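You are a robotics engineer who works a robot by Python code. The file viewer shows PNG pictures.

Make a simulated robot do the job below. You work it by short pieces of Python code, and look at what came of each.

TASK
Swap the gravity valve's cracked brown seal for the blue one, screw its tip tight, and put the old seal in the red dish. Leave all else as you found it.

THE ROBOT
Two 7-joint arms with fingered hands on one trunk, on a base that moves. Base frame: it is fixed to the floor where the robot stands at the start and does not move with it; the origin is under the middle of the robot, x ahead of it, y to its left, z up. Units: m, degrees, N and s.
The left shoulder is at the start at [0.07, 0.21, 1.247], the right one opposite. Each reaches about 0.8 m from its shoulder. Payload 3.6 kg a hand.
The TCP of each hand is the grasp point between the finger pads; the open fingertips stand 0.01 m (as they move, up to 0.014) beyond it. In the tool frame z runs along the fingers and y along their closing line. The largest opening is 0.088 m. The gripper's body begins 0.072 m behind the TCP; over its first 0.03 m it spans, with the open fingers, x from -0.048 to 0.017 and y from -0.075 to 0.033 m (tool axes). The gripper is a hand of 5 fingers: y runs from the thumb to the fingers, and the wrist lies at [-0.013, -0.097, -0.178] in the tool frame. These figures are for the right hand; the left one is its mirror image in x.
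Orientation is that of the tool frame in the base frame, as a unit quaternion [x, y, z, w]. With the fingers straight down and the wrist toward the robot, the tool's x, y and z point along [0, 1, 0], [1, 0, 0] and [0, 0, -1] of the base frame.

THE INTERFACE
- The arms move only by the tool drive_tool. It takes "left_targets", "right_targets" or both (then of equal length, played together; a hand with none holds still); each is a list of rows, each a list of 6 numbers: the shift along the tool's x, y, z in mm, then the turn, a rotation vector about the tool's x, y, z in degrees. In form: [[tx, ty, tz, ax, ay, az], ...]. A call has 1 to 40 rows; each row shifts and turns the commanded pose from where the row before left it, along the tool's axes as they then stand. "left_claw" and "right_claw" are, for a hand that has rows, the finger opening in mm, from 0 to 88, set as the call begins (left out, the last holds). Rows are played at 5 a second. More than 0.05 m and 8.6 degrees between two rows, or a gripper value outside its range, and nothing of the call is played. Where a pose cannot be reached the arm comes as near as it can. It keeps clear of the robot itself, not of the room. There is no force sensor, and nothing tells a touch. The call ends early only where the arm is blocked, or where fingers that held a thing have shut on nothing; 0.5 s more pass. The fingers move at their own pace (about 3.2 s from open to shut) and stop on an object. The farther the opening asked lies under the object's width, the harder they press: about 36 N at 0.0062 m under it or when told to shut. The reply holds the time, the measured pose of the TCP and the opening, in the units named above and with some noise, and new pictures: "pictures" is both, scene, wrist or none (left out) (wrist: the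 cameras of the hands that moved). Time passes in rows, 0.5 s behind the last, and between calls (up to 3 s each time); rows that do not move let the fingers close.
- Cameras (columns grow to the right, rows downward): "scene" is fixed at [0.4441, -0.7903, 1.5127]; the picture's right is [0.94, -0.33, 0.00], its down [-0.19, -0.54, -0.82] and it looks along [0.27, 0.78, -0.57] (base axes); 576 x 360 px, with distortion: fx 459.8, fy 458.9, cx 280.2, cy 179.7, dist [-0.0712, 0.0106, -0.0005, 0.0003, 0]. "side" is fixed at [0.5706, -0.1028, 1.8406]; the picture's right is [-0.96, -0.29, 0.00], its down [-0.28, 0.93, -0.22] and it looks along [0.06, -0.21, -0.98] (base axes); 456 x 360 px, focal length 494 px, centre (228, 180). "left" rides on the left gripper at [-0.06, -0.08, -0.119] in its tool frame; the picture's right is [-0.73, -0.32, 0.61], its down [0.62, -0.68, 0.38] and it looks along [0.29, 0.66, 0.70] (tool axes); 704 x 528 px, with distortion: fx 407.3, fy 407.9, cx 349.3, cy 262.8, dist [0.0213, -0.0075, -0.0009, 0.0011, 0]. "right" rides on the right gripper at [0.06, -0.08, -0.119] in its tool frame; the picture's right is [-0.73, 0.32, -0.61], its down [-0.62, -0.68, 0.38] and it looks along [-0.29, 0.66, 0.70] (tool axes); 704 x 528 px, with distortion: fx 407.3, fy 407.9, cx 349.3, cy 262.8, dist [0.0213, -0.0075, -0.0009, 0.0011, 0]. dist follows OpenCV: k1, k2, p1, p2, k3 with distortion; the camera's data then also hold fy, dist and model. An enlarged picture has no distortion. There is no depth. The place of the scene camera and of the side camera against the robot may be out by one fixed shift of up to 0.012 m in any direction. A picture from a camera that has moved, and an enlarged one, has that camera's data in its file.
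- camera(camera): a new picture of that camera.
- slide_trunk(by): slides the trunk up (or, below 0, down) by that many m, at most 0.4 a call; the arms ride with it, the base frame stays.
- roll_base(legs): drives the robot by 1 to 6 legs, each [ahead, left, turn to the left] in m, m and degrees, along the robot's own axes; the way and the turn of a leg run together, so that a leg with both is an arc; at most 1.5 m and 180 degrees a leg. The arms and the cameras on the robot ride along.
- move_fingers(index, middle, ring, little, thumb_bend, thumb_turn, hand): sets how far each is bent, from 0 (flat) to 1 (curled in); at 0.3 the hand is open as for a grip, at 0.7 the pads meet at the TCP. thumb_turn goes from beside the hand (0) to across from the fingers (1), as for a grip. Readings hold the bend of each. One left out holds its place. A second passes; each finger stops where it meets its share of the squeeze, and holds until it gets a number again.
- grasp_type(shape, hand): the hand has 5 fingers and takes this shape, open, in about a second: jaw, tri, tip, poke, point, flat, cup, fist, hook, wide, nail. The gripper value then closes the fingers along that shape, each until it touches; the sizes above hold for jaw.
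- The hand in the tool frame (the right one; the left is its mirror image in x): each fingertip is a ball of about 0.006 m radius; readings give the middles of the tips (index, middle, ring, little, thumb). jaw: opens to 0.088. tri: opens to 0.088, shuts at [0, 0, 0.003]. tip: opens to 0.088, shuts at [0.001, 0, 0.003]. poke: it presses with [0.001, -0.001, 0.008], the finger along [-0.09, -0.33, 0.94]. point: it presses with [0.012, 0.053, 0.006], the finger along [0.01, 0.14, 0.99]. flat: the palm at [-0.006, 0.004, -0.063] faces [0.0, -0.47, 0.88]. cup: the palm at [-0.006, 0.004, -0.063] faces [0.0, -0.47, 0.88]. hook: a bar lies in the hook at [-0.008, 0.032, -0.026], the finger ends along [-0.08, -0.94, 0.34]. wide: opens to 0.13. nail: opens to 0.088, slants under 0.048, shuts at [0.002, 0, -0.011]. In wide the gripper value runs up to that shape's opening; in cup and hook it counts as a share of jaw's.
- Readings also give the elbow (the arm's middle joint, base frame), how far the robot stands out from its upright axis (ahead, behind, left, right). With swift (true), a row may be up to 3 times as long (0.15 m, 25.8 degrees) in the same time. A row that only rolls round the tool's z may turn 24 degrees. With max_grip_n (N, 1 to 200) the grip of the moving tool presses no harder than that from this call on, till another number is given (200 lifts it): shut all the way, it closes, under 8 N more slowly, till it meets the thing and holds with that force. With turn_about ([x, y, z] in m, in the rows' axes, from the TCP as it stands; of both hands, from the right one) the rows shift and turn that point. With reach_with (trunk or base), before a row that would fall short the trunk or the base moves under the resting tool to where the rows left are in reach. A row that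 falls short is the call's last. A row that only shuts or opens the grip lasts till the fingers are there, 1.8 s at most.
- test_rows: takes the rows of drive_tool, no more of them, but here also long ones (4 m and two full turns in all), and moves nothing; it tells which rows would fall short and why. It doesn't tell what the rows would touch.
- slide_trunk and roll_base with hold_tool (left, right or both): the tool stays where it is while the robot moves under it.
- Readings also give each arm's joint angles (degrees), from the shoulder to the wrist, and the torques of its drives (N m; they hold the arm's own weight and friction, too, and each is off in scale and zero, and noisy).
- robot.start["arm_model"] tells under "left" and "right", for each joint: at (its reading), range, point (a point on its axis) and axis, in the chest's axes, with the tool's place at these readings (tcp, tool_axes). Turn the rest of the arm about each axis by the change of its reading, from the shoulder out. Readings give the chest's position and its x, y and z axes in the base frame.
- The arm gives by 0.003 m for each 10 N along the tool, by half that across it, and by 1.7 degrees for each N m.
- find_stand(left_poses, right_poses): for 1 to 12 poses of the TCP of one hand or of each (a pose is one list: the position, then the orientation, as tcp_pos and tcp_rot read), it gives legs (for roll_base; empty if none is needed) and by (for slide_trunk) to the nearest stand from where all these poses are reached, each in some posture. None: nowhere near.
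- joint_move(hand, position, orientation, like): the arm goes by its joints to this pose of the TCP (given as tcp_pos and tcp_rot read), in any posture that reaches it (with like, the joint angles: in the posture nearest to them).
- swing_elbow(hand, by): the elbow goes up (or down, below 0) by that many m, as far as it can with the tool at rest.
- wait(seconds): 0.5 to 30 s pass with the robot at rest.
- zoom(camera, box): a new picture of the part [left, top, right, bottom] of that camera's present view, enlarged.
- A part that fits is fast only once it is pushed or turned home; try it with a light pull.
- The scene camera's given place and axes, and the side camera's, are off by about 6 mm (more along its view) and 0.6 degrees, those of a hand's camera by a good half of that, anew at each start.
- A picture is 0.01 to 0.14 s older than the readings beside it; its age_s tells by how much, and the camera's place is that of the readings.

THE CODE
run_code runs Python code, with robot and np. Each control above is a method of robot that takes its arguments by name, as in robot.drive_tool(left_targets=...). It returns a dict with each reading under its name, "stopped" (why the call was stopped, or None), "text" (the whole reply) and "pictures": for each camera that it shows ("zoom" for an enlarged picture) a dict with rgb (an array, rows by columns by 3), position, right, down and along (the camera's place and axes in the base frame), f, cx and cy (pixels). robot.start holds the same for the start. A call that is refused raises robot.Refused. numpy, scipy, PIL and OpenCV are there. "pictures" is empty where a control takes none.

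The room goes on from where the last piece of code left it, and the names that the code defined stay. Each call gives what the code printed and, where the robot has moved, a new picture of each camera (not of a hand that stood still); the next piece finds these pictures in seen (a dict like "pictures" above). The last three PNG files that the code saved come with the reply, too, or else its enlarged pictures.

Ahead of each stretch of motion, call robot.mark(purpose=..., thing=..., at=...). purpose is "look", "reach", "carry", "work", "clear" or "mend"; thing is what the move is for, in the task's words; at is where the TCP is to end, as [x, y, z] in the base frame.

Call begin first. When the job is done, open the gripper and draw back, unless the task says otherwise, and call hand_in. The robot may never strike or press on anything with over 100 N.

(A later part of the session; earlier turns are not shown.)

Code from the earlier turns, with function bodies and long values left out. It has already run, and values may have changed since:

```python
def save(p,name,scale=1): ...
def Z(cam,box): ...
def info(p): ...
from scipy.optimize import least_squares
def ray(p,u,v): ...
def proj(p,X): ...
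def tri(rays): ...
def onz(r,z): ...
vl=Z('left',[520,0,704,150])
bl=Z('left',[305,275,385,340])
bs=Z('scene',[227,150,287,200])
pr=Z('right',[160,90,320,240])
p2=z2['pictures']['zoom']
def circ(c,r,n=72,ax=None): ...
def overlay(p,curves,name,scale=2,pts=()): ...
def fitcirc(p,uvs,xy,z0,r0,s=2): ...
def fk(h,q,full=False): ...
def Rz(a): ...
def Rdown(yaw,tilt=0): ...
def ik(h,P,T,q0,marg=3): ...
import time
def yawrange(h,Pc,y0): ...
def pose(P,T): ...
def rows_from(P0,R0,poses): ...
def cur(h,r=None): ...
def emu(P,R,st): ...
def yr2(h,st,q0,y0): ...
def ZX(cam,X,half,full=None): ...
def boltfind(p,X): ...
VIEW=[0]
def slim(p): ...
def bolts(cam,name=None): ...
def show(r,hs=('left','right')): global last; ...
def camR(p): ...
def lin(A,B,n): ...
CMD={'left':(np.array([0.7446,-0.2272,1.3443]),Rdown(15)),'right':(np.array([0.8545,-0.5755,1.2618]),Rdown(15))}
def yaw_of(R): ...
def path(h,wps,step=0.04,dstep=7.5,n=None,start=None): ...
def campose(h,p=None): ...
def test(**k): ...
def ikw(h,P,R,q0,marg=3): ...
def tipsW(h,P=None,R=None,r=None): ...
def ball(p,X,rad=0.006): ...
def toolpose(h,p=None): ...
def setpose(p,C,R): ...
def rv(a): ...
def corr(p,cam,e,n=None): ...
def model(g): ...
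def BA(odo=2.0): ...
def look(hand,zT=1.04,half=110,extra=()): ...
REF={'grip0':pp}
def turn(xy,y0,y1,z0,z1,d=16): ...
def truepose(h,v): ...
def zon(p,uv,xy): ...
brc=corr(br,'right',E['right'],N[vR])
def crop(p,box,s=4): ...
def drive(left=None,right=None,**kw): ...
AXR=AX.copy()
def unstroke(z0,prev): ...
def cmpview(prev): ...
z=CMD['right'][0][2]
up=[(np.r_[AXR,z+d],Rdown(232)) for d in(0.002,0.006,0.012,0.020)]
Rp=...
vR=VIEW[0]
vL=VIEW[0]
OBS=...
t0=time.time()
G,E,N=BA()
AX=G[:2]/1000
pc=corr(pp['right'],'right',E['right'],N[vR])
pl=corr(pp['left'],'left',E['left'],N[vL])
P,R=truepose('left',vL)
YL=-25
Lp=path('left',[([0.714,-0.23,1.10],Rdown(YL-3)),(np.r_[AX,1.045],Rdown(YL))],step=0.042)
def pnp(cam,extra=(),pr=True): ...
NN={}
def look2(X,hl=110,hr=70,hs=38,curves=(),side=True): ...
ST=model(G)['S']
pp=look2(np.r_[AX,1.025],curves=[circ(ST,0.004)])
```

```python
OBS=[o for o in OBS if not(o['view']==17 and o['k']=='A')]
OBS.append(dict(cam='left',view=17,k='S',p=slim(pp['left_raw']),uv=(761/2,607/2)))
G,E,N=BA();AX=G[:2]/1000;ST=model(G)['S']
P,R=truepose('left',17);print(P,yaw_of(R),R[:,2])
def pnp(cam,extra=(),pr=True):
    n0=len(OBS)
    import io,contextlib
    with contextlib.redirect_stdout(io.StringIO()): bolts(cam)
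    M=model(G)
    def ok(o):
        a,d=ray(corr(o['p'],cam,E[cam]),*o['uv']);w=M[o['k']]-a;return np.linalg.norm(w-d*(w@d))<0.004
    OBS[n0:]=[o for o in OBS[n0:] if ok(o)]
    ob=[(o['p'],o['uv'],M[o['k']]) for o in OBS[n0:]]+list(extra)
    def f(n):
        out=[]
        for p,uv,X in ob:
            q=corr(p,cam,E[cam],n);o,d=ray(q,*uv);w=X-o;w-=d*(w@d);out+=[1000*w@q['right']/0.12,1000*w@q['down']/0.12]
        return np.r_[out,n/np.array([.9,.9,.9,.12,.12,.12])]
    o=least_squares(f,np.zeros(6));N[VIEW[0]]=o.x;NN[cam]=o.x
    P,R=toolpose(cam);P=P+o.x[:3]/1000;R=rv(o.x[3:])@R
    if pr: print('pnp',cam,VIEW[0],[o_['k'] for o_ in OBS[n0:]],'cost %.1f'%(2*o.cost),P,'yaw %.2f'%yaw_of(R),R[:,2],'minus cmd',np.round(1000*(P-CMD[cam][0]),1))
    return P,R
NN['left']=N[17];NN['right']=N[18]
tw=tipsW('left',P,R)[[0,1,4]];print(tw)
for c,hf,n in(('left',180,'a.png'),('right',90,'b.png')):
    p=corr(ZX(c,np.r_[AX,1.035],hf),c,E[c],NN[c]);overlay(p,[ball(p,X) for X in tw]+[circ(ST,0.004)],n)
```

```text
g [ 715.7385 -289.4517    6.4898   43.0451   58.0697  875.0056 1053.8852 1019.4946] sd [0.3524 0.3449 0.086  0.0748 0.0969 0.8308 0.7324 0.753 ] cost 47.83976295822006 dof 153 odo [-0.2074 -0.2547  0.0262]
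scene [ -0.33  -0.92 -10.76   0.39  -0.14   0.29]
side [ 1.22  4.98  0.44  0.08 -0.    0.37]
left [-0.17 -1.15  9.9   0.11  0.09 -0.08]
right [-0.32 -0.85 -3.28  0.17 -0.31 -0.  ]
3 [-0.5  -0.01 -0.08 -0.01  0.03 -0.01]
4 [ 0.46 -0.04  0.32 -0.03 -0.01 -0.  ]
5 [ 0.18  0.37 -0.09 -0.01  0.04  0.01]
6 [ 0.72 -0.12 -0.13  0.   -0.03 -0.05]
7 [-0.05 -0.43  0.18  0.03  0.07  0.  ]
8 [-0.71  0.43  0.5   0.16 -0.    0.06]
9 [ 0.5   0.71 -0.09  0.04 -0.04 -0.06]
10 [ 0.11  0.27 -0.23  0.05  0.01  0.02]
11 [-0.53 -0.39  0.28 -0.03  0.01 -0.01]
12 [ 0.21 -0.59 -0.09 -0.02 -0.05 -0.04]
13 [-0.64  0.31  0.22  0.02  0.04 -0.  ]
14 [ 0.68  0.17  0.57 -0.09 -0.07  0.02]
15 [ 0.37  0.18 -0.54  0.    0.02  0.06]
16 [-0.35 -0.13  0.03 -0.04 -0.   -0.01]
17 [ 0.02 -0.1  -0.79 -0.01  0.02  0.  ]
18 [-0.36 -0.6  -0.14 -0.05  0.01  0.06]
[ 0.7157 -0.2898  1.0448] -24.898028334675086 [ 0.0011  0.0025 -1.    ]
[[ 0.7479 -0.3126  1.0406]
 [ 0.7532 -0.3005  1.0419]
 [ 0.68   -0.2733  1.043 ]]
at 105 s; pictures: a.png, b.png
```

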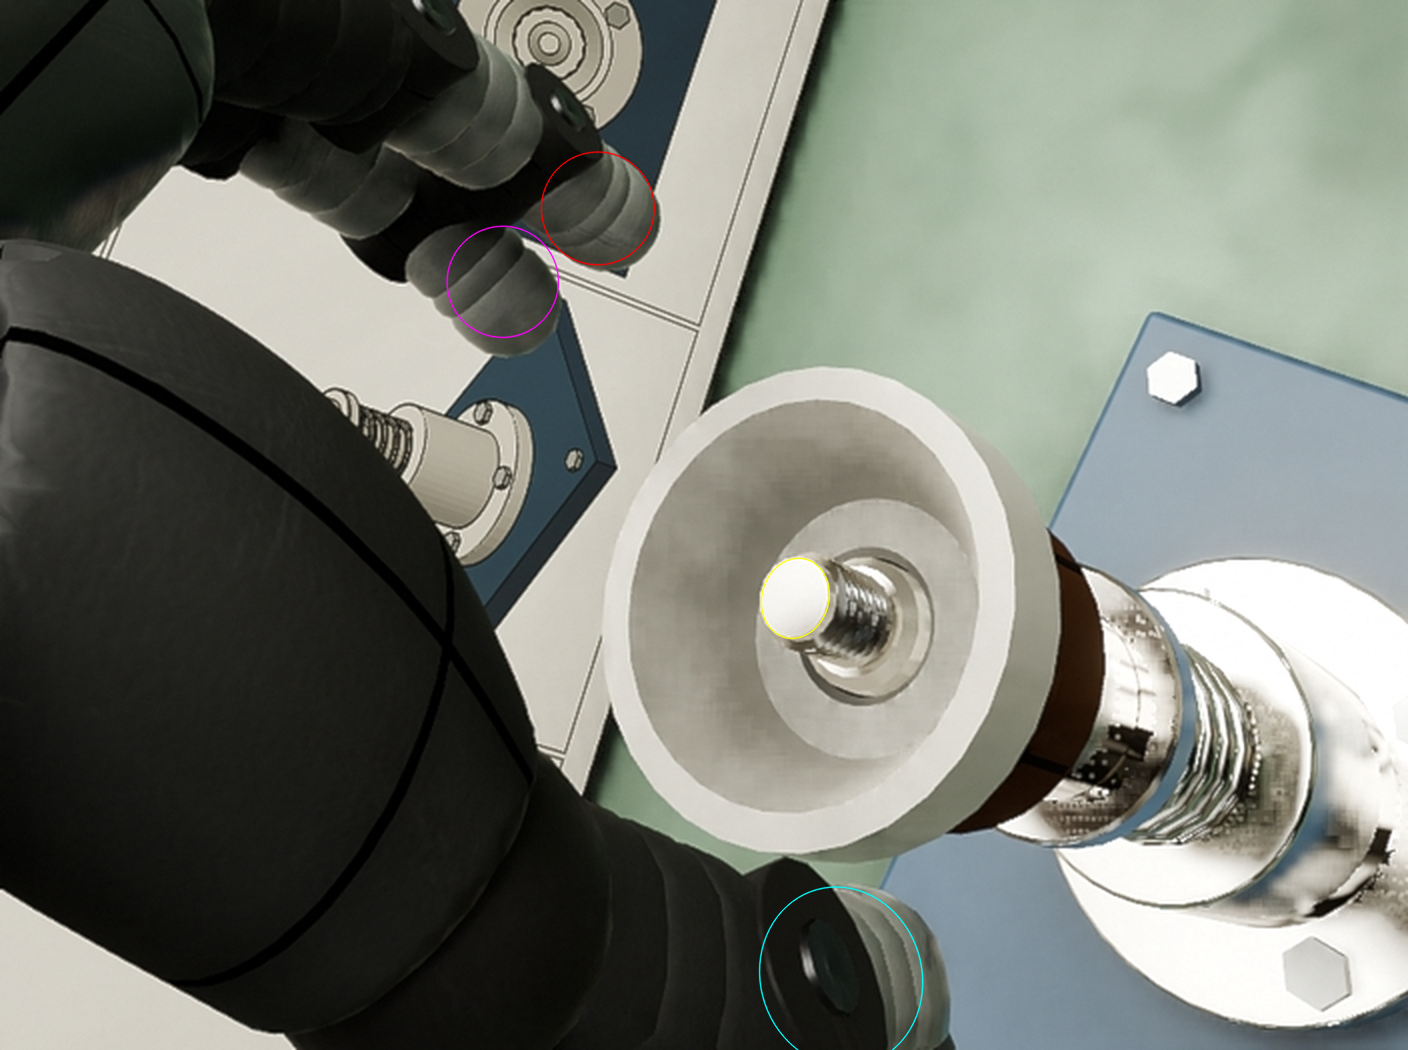

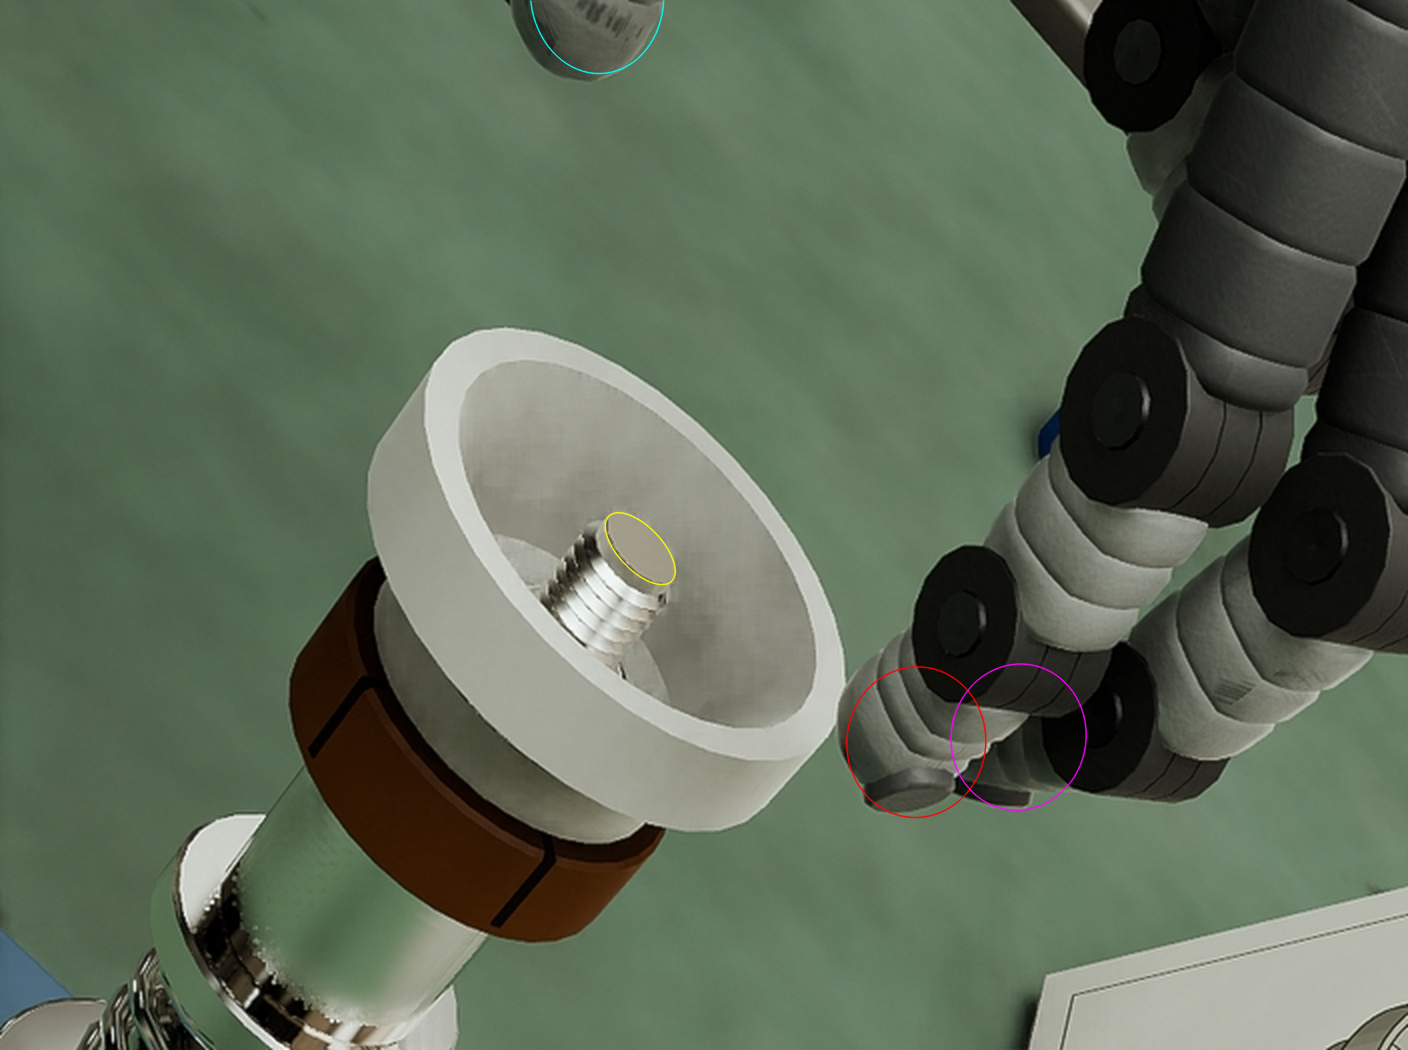

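```python
AXL=AX+[0,0.0002]
def vert(xy,zs,yaw): return [(np.r_[xy,z],Rdown(yaw)) for z in zs]
r=drive(left=vert(AXL,[1.037,1.025,1.0175],YL),left_claw=58,quiet=True)
r=drive(left=[CMD['left']],left_claw=0,max_grip_n=8)
print(r['right_opening'])
PL,RL=pnp('left');PR,RR=pnp('right')
def cupc(c,ax=(0,0,1.)):
    ax=np.array(ax);return [circ(c,0.024,ax=ax),circ(c-ax*0.0102,0.024,ax=ax),circ(c-ax*0.0144,0.0083,ax=ax),circ(c-ax*0.0144,0.0137,ax=ax)]
pp=look2(np.r_[AX,1.015],hl=130,hr=75,curves=cupc(np.r_[AX,1.0199])+[circ(ST,0.004)],side=False)
```

```text
err left [-1.1  2.3 -0.5] [ 0.1   0.06 -0.  ] open 0.0579
t 108.3 stopped None chest [0.3509, -0.3244, 1.3768] base [0.3441, -0.3217, 15.0]
left [ 0.715  -0.2871  1.017 ] yaw -25.0 z [-0.0011  0.0017 -1.    ] open 0.0408 tri bend [0.51, 0.52, 0.99, 1.0, 0.51, 1.0]
   q [78.5, 17.4, -116.3, 120.0, 24.9, -62.9, 85.7] tq [12.05, -0.21, 4.67, 3.19, -0.31, -0.07, 0.12] elbow [0.6257, 0.0392, 1.3038]
   tips [[-0.0078, 0.0267, 0.003], [0.0071, 0.0259, 0.0033], [0.0205, -0.006, -0.0513], [0.0297, -0.0079, -0.0567], [0.0, -0.0279, 0.0019]]
   err left [-0.7  2.2 -0.5] [ 0.1   0.06 -0.  ] open 0.0408
0.0172
pnp left 19 ['C', 'D'] cost 2.0 [ 0.7171 -0.2879  1.0181] yaw -24.89 [ 0.0007  0.0021 -1.    ] minus cmd [1.4 1.4 0.6]
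pnp right 20 ['A', 'B', 'C', 'D'] cost 1.3 [ 0.818  -0.4876  1.0606] yaw 97.36 [-0.0001 -0.0027 -1.    ] minus cmd [ 0.  -2.6  0.6]
at 108 s; pictures: scene, left, side, a.png, b.png
```

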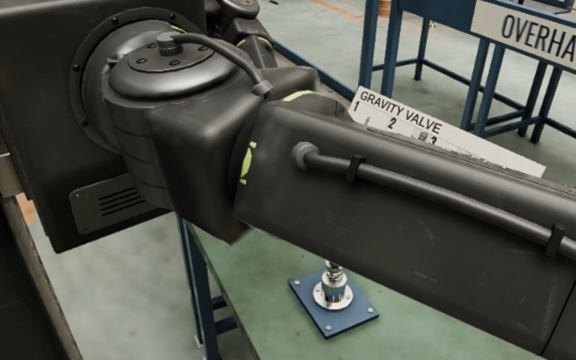

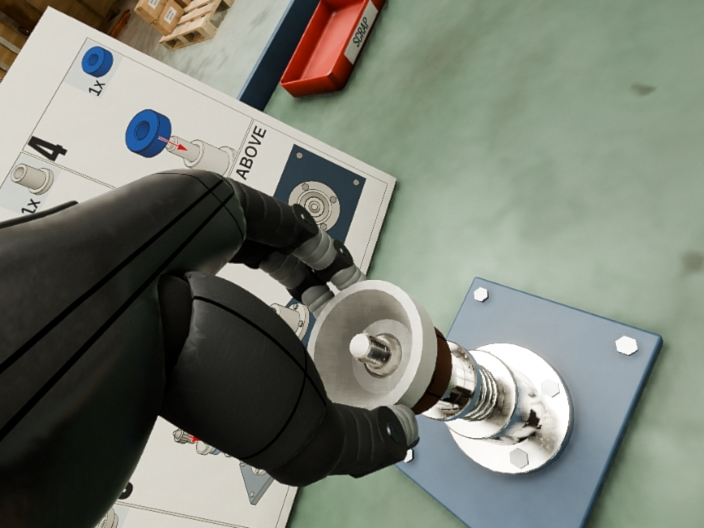

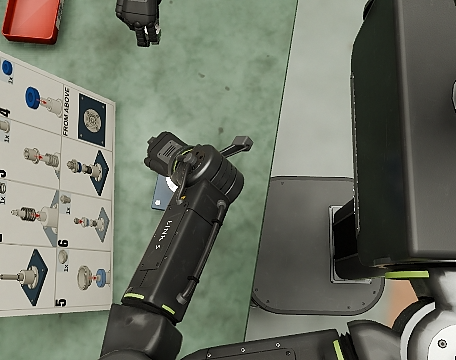

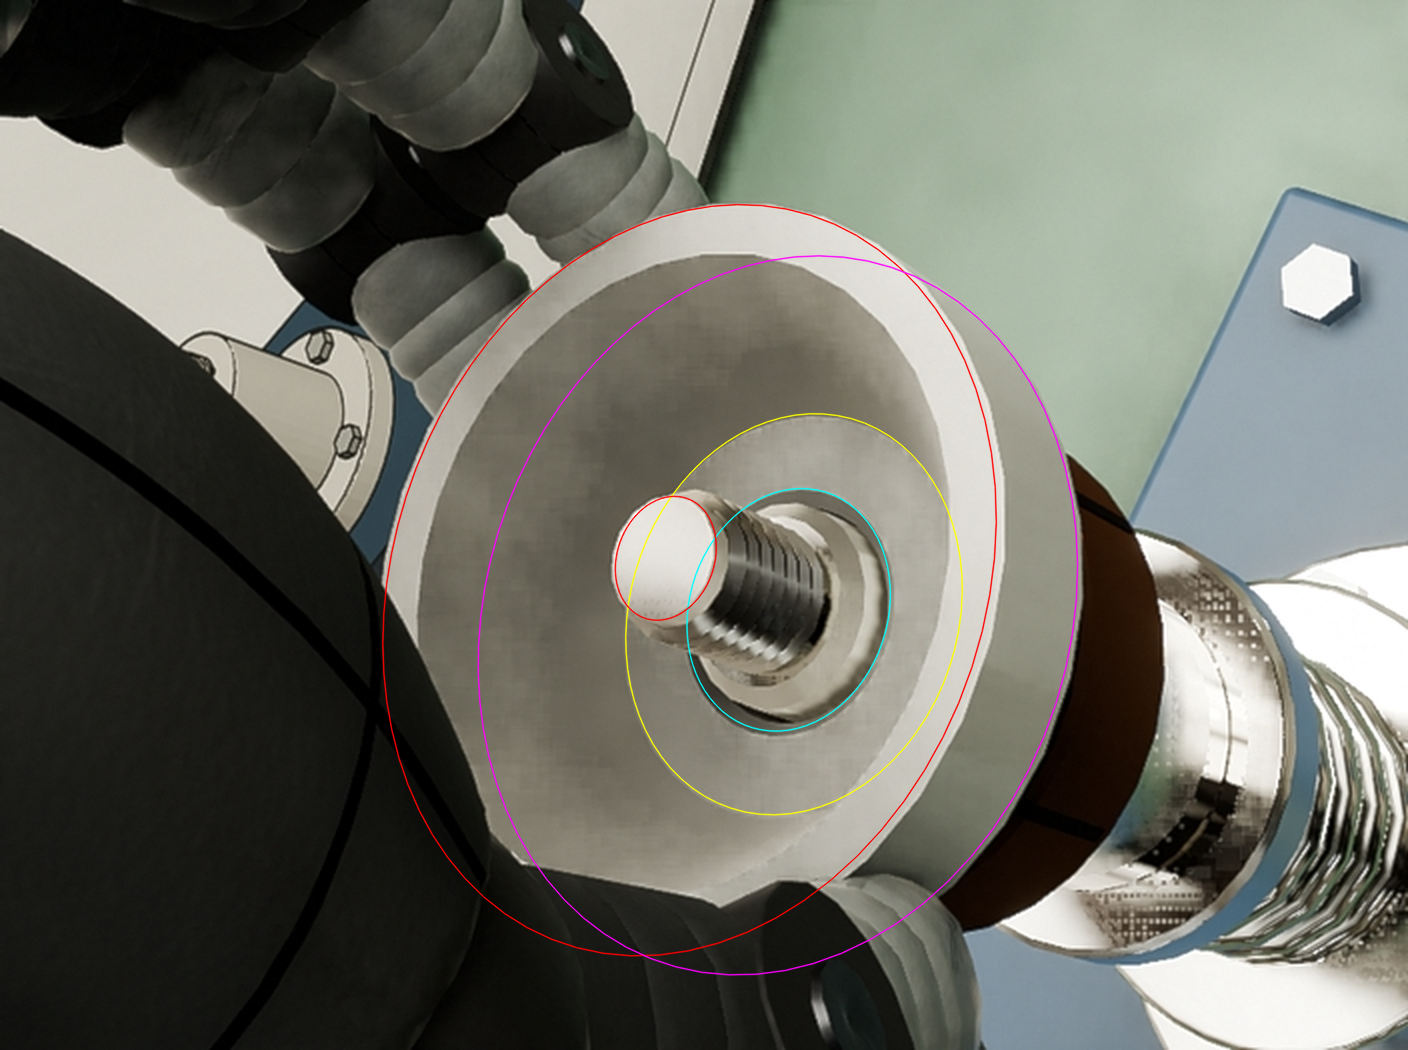

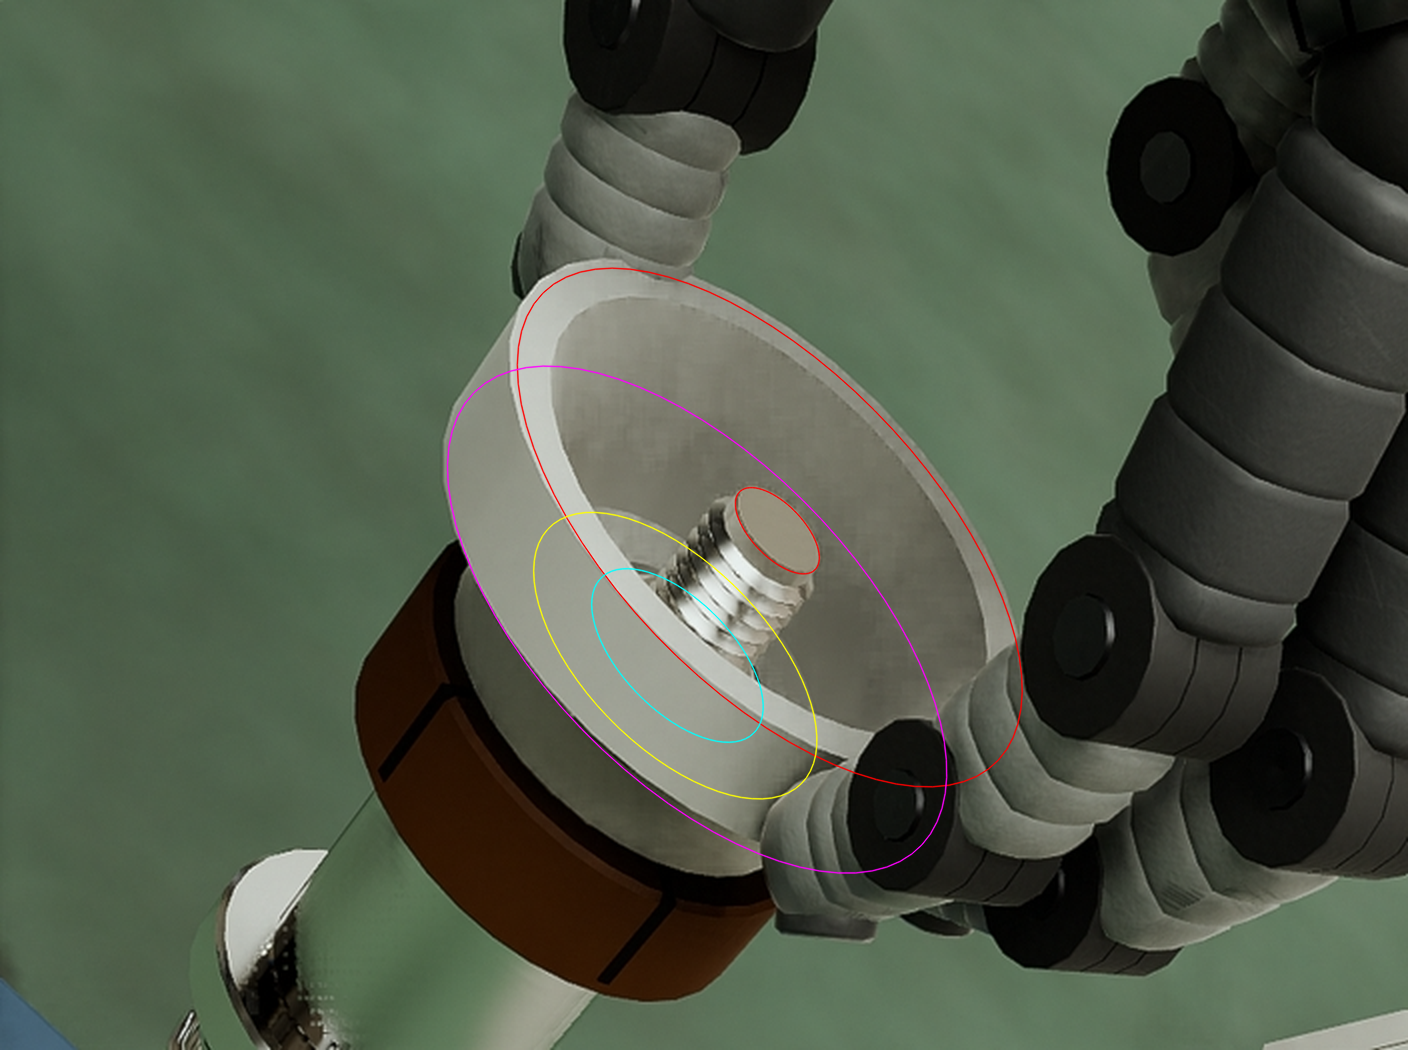

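```python
CUP_IN=RL.T@(np.r_[AX,1.0202]-PL);print(CUP_IN)
CUPXY=np.array([0.68,-0.05]);YC=-10
robot.mark(purpose='carry',thing="the valve's white cup",at=[0.68,-0.05,0.880])
up=vert(AXL,[1.020,1.025,1.032,1.042],YL)
Lp=up+path('left',[(np.r_[AXL+[0,0.004],1.056],Rdown(YL)),([0.705,-0.21,1.055],Rdown(-21)),([0.683,-0.07,0.95],Rdown(-12)),(np.r_[CUPXY,0.888],Rdown(YC))],start=up[-1],step=0.035)
r=drive(left=Lp)
NN['left']=None;P,R=toolpose('left');PR,RR=pnp('right');print(P)
pp=look2(P,hl=130,hr=55,curves=cupc(P+R@CUP_IN,-R[:,2]),side=False)
```

```text
[-0.002  -0.0006 -0.0021]
t 111.9 stopped None chest [0.3501, -0.3238, 1.3776] base [0.3441, -0.3217, 15.0]
left [ 0.6789 -0.049   0.8887] yaw -9.8 z [ 0.0005  0.0056 -1.    ] open 0.0405 tri bend [0.51, 0.52, 1.0, 1.0, 0.51, 1.0]
   q [63.0, 51.7, -122.9, 110.1, -5.5, -39.6, 93.2] tq [9.57, 2.42, 3.51, 2.94, -0.27, -0.23, 0.14] elbow [0.4756, 0.1609, 1.2697]
   tips [[-0.0078, 0.0267, 0.003], [0.0078, 0.025, 0.0029], [0.0211, -0.0044, -0.0557], [0.0308, -0.0045, -0.0596], [0.0, -0.0279, 0.0019]]
   err left [-1.1  1.   0.7] [ 0.32 -0.03  0.18] open 0.0405
pnp right 21 ['A', 'B', 'C', 'D'] cost 0.9 [ 0.8176 -0.487   1.061 ] yaw 97.36 [ 0.0004 -0.003  -1.    ] minus cmd [-0.4 -2.   1. ]
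[ 0.68   -0.0499  0.8893]
at 112 s; pictures: scene, left, side, a.png, b.png
```

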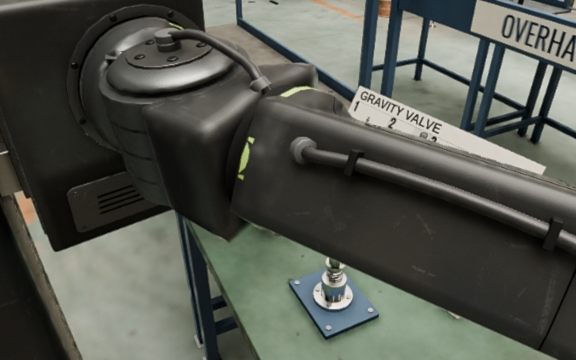

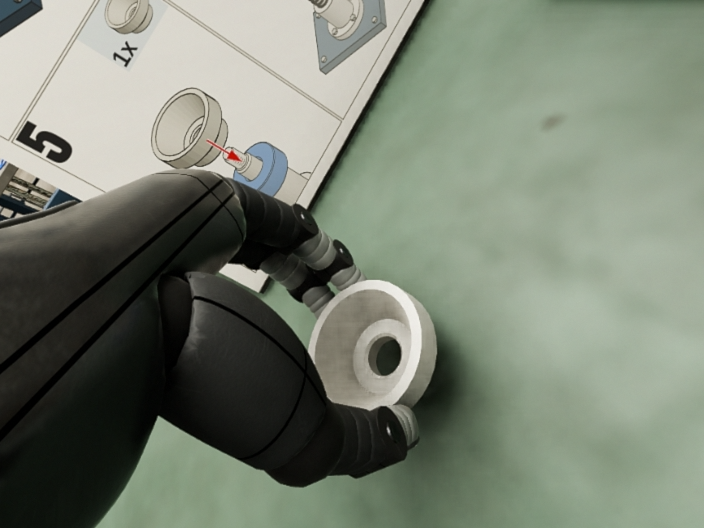

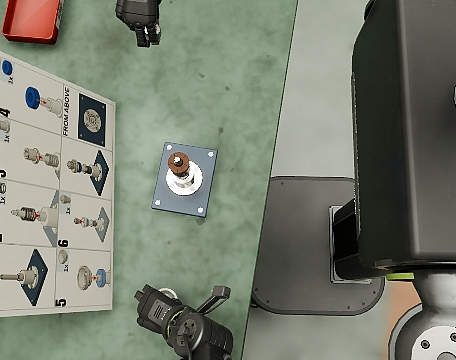

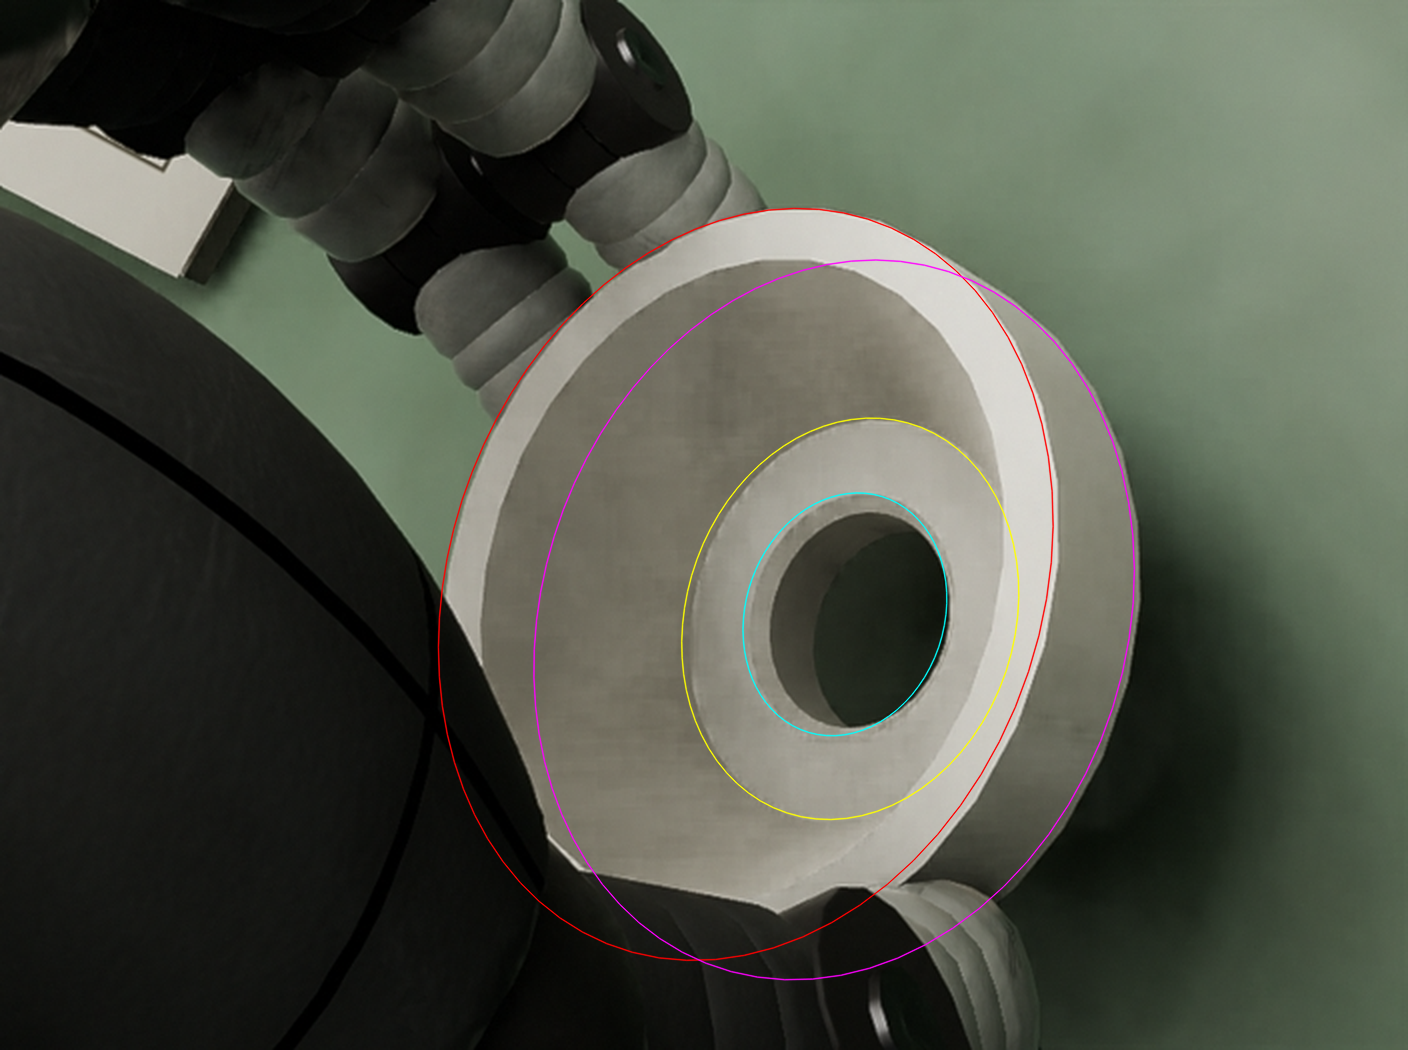

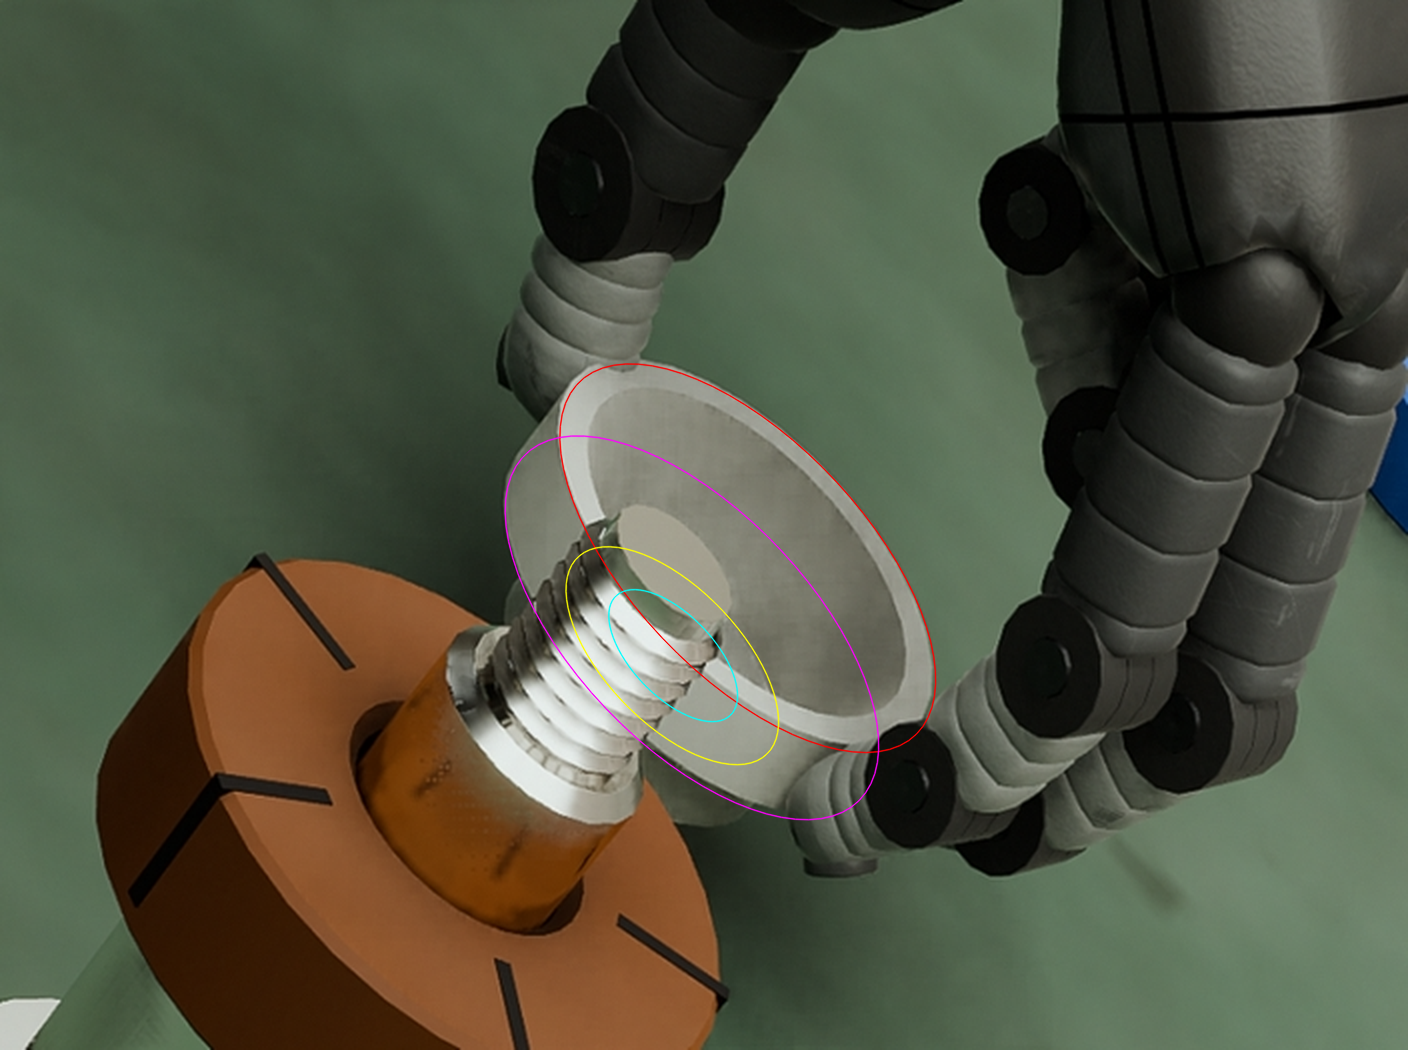

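```python
sealside=ZX('side',np.r_[AX,1.0],38);REF['brown_r']=pp['right']
r=drive(left=vert(CUPXY,[0.883,0.880,0.8788],YC),quiet=True)
P,R=toolpose('left');CUPAT=(P+cur('left')[0])/2+R@CUP_IN;print(CUPAT,r['left_joint torques'])
robot.mark(purpose='clear',thing="the valve's white cup",at=[0.68,-0.05,0.92])
r=drive(left=[CMD['left']],left_claw=58,quiet=True)
P,R=toolpose('left');cupv=ZX('left',P,130)
overlay(corr(cupv,'left',E['left']),cupc(CUPAT),'c.png')
robot.mark(purpose='reach',thing="the cracked brown seal",at=[float(AX[0]),float(AX[1]),0.996])
Lp=path('left',[(np.r_[CUPXY,0.915],Rdown(YC)),([0.69,-0.12,1.0],Rdown(-16)),([0.708,-0.235,1.055],Rdown(-22)),(np.r_[AX+[-0.0005,0.004],1.05],Rdown(YL)),(np.r_[AX-0.0007,1.025],Rdown(YL))],step=0.042)
r=drive(left=Lp)
PL,RL=pnp('left');PR,RR=pnp('right')
def sealc(c,ax=(0,0,1.)):
    ax=np.array(ax);return [circ(c,0.0183,ax=ax),circ(c-ax*0.0113,0.019,ax=ax),circ(c,0.0083,ax=ax)]
pp=look2(np.r_[AX,1.005],hl=130,hr=75,curves=sealc(np.r_[AX,0.9984])+[circ(ST,0.004)],side=False)
```

```text
err left [-1.9  0.3  0.9] [ 0.32 -0.03  0.18] open 0.0405
[ 0.6782 -0.0515  0.8818] [9.72, 2.76, 2.75, 3.36, -0.14, -0.19, 0.09]
   err left [-1.7 -0.3  0. ] [ 0.31 -0.19  0.18] open 0.0568
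t 117.2 stopped None chest [0.3507, -0.3235, 1.3764] base [0.3441, -0.3217, 15.0]
left [ 0.7146 -0.2919  1.0233] yaw -25.2 z [ 0.0006  0.0028 -1.    ] open 0.0573 tri bend [0.44, 0.44, 0.95, 0.96, 0.44, 0.99]
   q [78.9, 16.8, -115.6, 120.4, 25.8, -63.6, 85.4] tq [11.91, -0.02, 4.6, 2.18, -0.42, -0.12, 0.11] elbow [0.6239, 0.0357, 1.3084]
   tips [[-0.008, 0.0349, 0.003], [0.0076, 0.035, 0.004], [0.0209, -0.0058, -0.0468], [0.0308, -0.0077, -0.0522], [0.0, -0.0363, 0.0023]]
   err left [-0.4 -1.7 -1.7] [ 0.16 -0.04 -0.16] open 0.0573
pnp left 22 ['C', 'D'] cost 0.3 [ 0.7167 -0.2913  1.0243] yaw -25.08 [ 0.0015  0.003  -1.    ] minus cmd [ 1.7 -1.1 -0.7]
pnp right 23 ['A', 'B', 'C', 'D'] cost 0.9 [ 0.8178 -0.4868  1.0609] yaw 97.39 [ 0.0002 -0.0031 -1.    ] minus cmd [-0.2 -1.8  0.9]
at 117 s; pictures: scene, left, side, c.png, a.png, b.png
```

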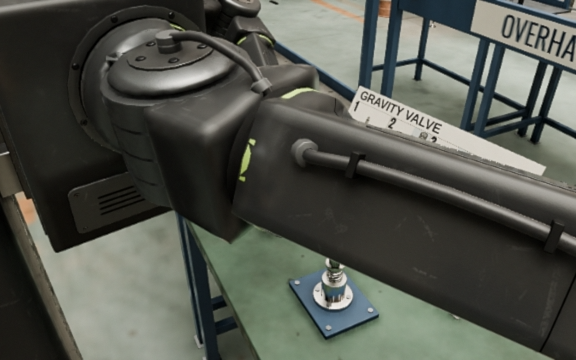

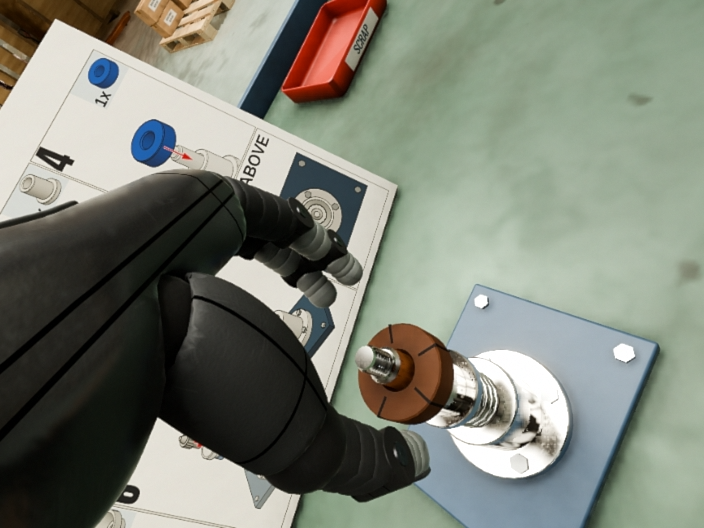

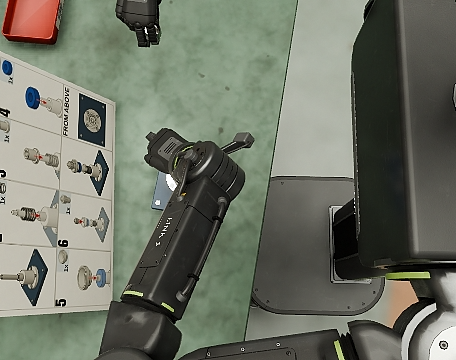

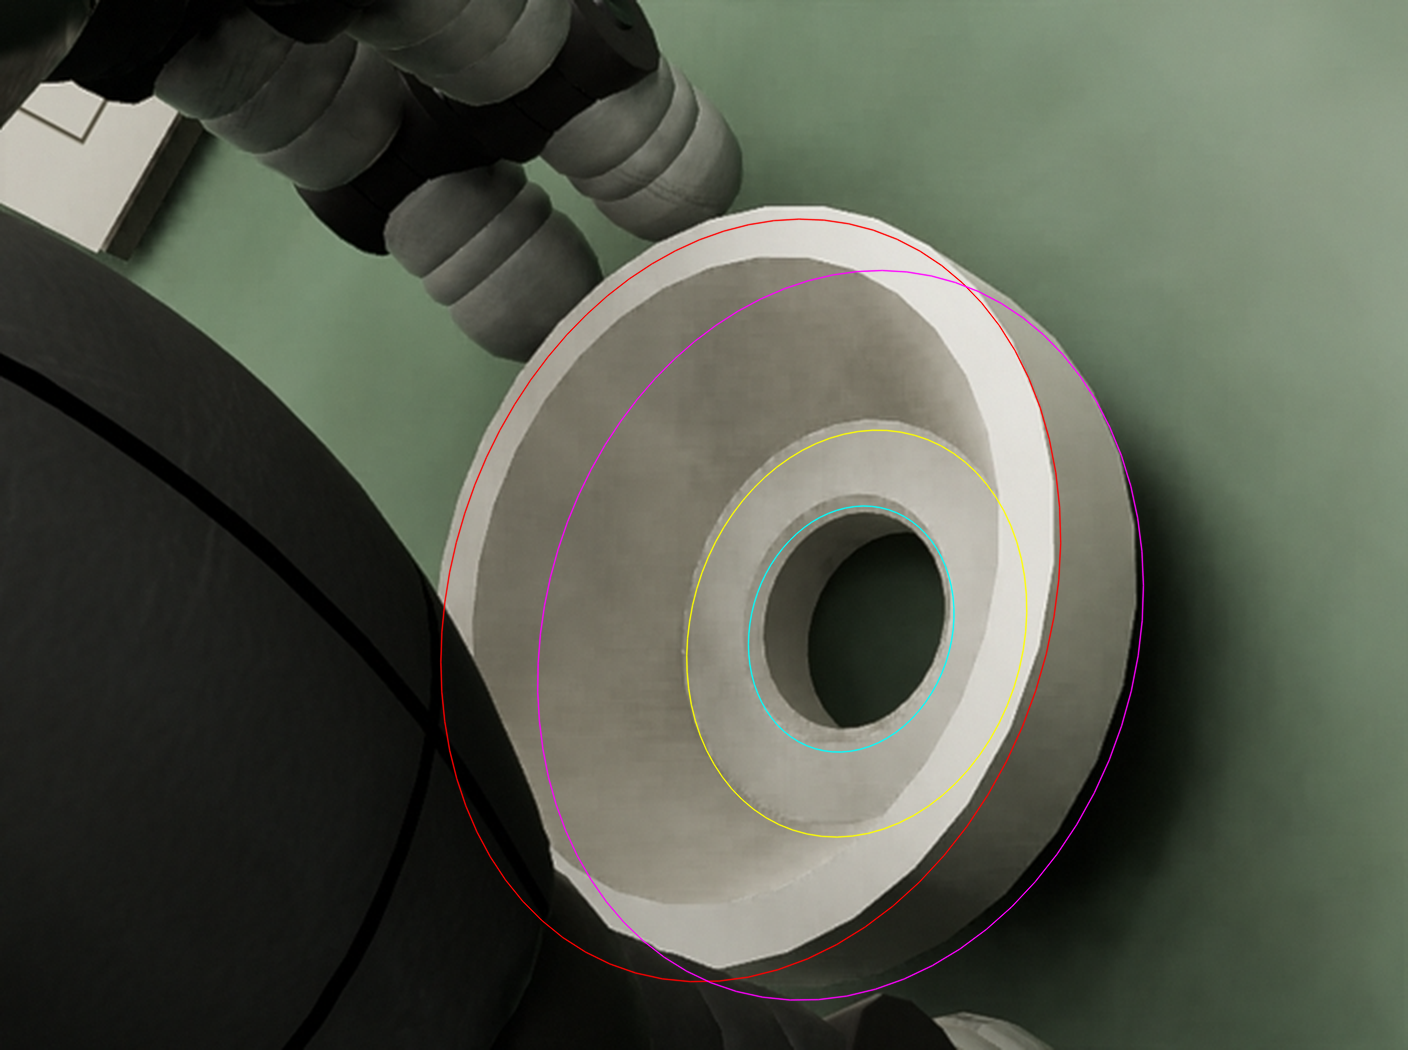

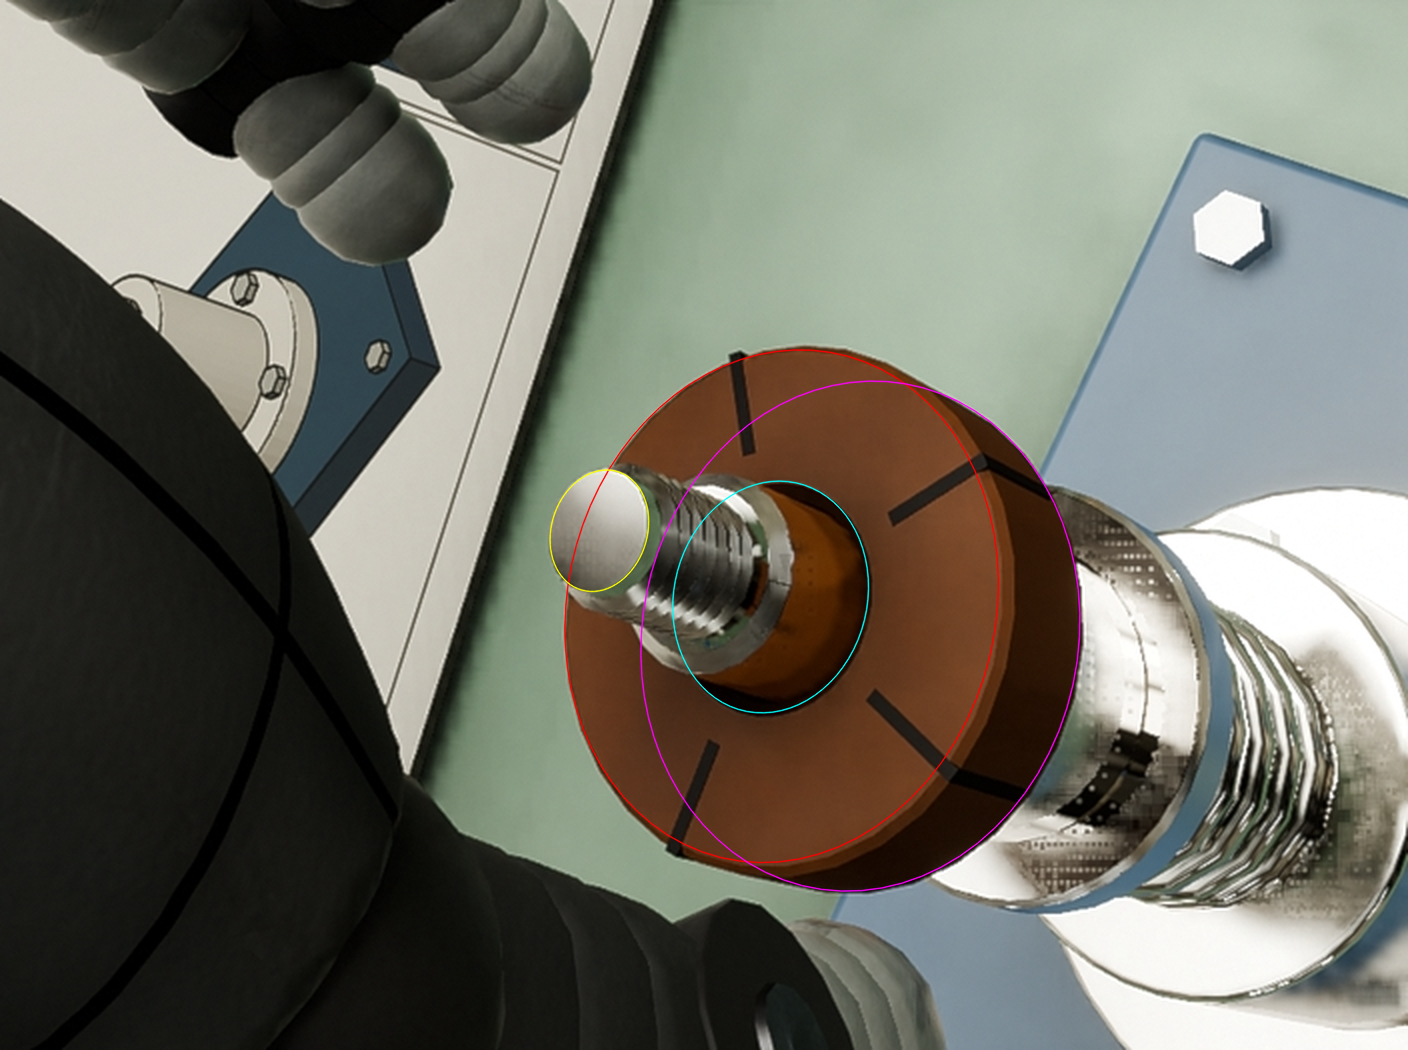

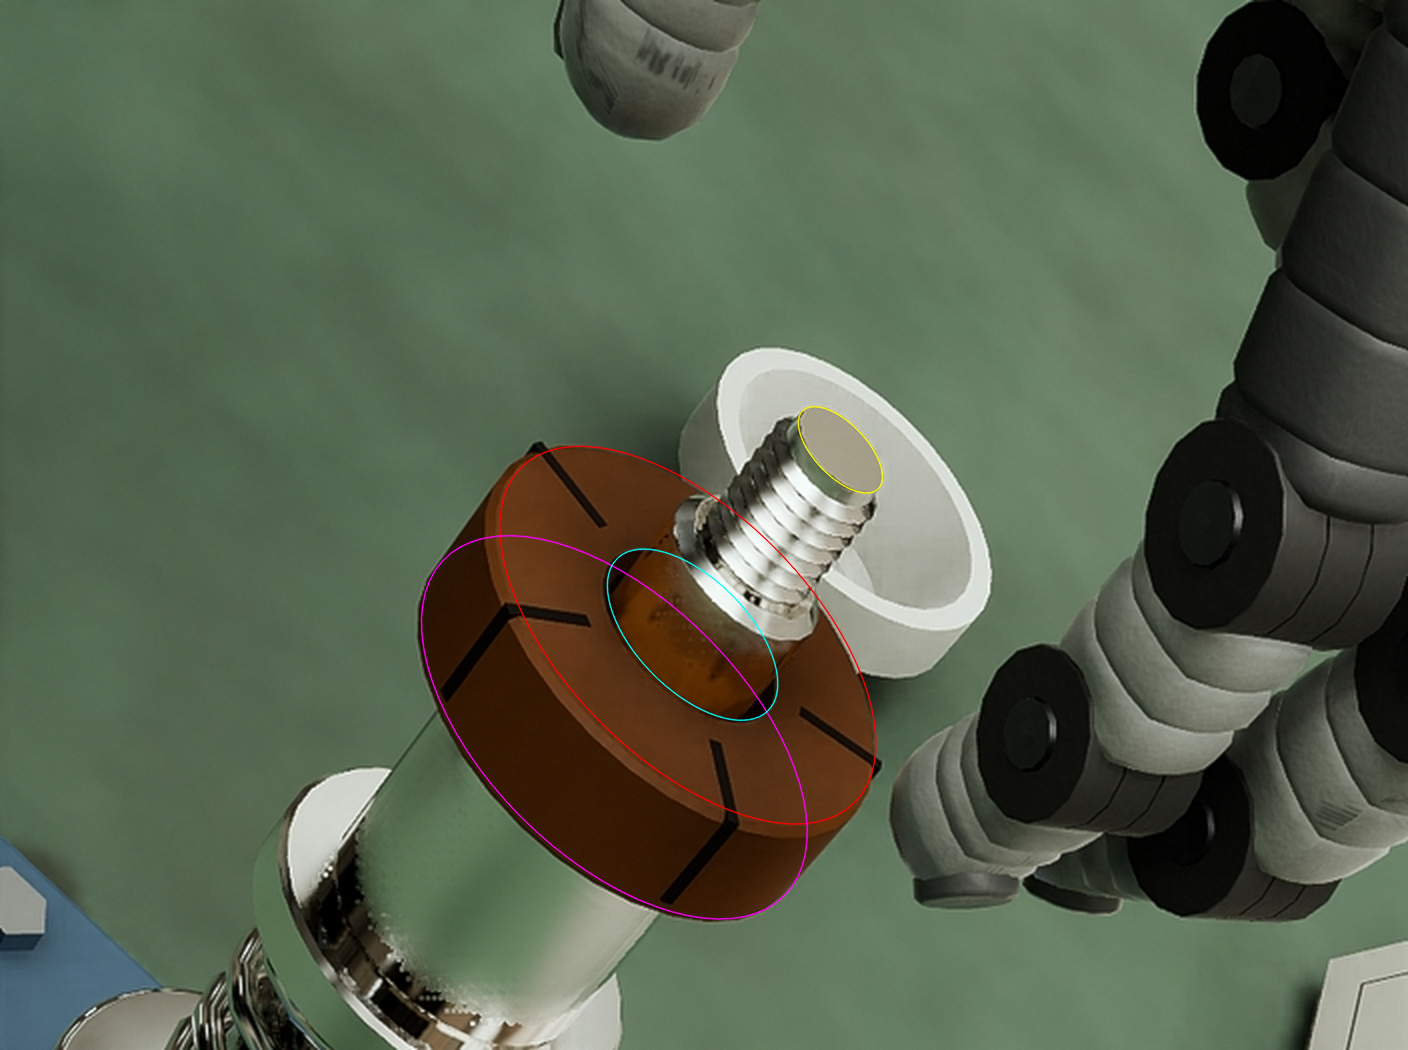

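```python
REF['brown']=pp
AXL=AX+[-0.0016,-0.0005]
r=drive(left=vert(AXL,[1.017,1.004,0.9962],YL),left_claw=48,quiet=True)
r=drive(left=[CMD['left']],left_claw=0,max_grip_n=10)
PL,RL=pnp('left');PR,RR=pnp('right')
pp=look2(np.r_[AX,0.998],hl=130,hr=75,curves=sealc(np.r_[AX,0.9984])+[circ(ST,0.004)],side=False)
```

```text
err left [-1.5  0.2 -2.3] [ 0.16 -0.04 -0.16] open 0.0476
t 120.5 stopped None chest [0.3501, -0.3265, 1.3766] base [0.3441, -0.3217, 15.0]
left [ 0.713  -0.2897  0.9943] yaw -25.2 z [ 0.0006  0.0028 -1.    ] open 0.0327 tri bend [0.55, 0.55, 0.98, 0.99, 0.54, 1.0]
   q [75.7, 16.4, -117.9, 117.4, 21.4, -61.9, 86.6] tq [11.48, -0.03, 4.09, 3.55, -0.11, -0.14, 0.08] elbow [0.6203, 0.0311, 1.2869]
   tips [[-0.0074, 0.0214, 0.0031], [0.007, 0.0231, 0.0036], [0.0205, -0.0061, -0.0509], [0.0304, -0.0074, -0.0567], [0.0003, -0.0218, 0.0013]]
   err left [-1.1  0.3 -1.9] [ 0.16 -0.04 -0.16] open 0.0327
pnp left 24 ['C', 'D'] cost 1.2 [ 0.7149 -0.2907  0.995 ] yaw -25.03 [ 0.0031  0.0056 -1.    ] minus cmd [ 0.8 -0.8 -1.2]
pnp right 25 ['A', 'B', 'C', 'D'] cost 2.8 [ 0.818  -0.4879  1.0609] yaw 97.36 [ 0.0005 -0.0027 -1.    ] minus cmd [ 0.  -2.9  0.9]
at 121 s; pictures: scene, left, side, a.png, b.png
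```

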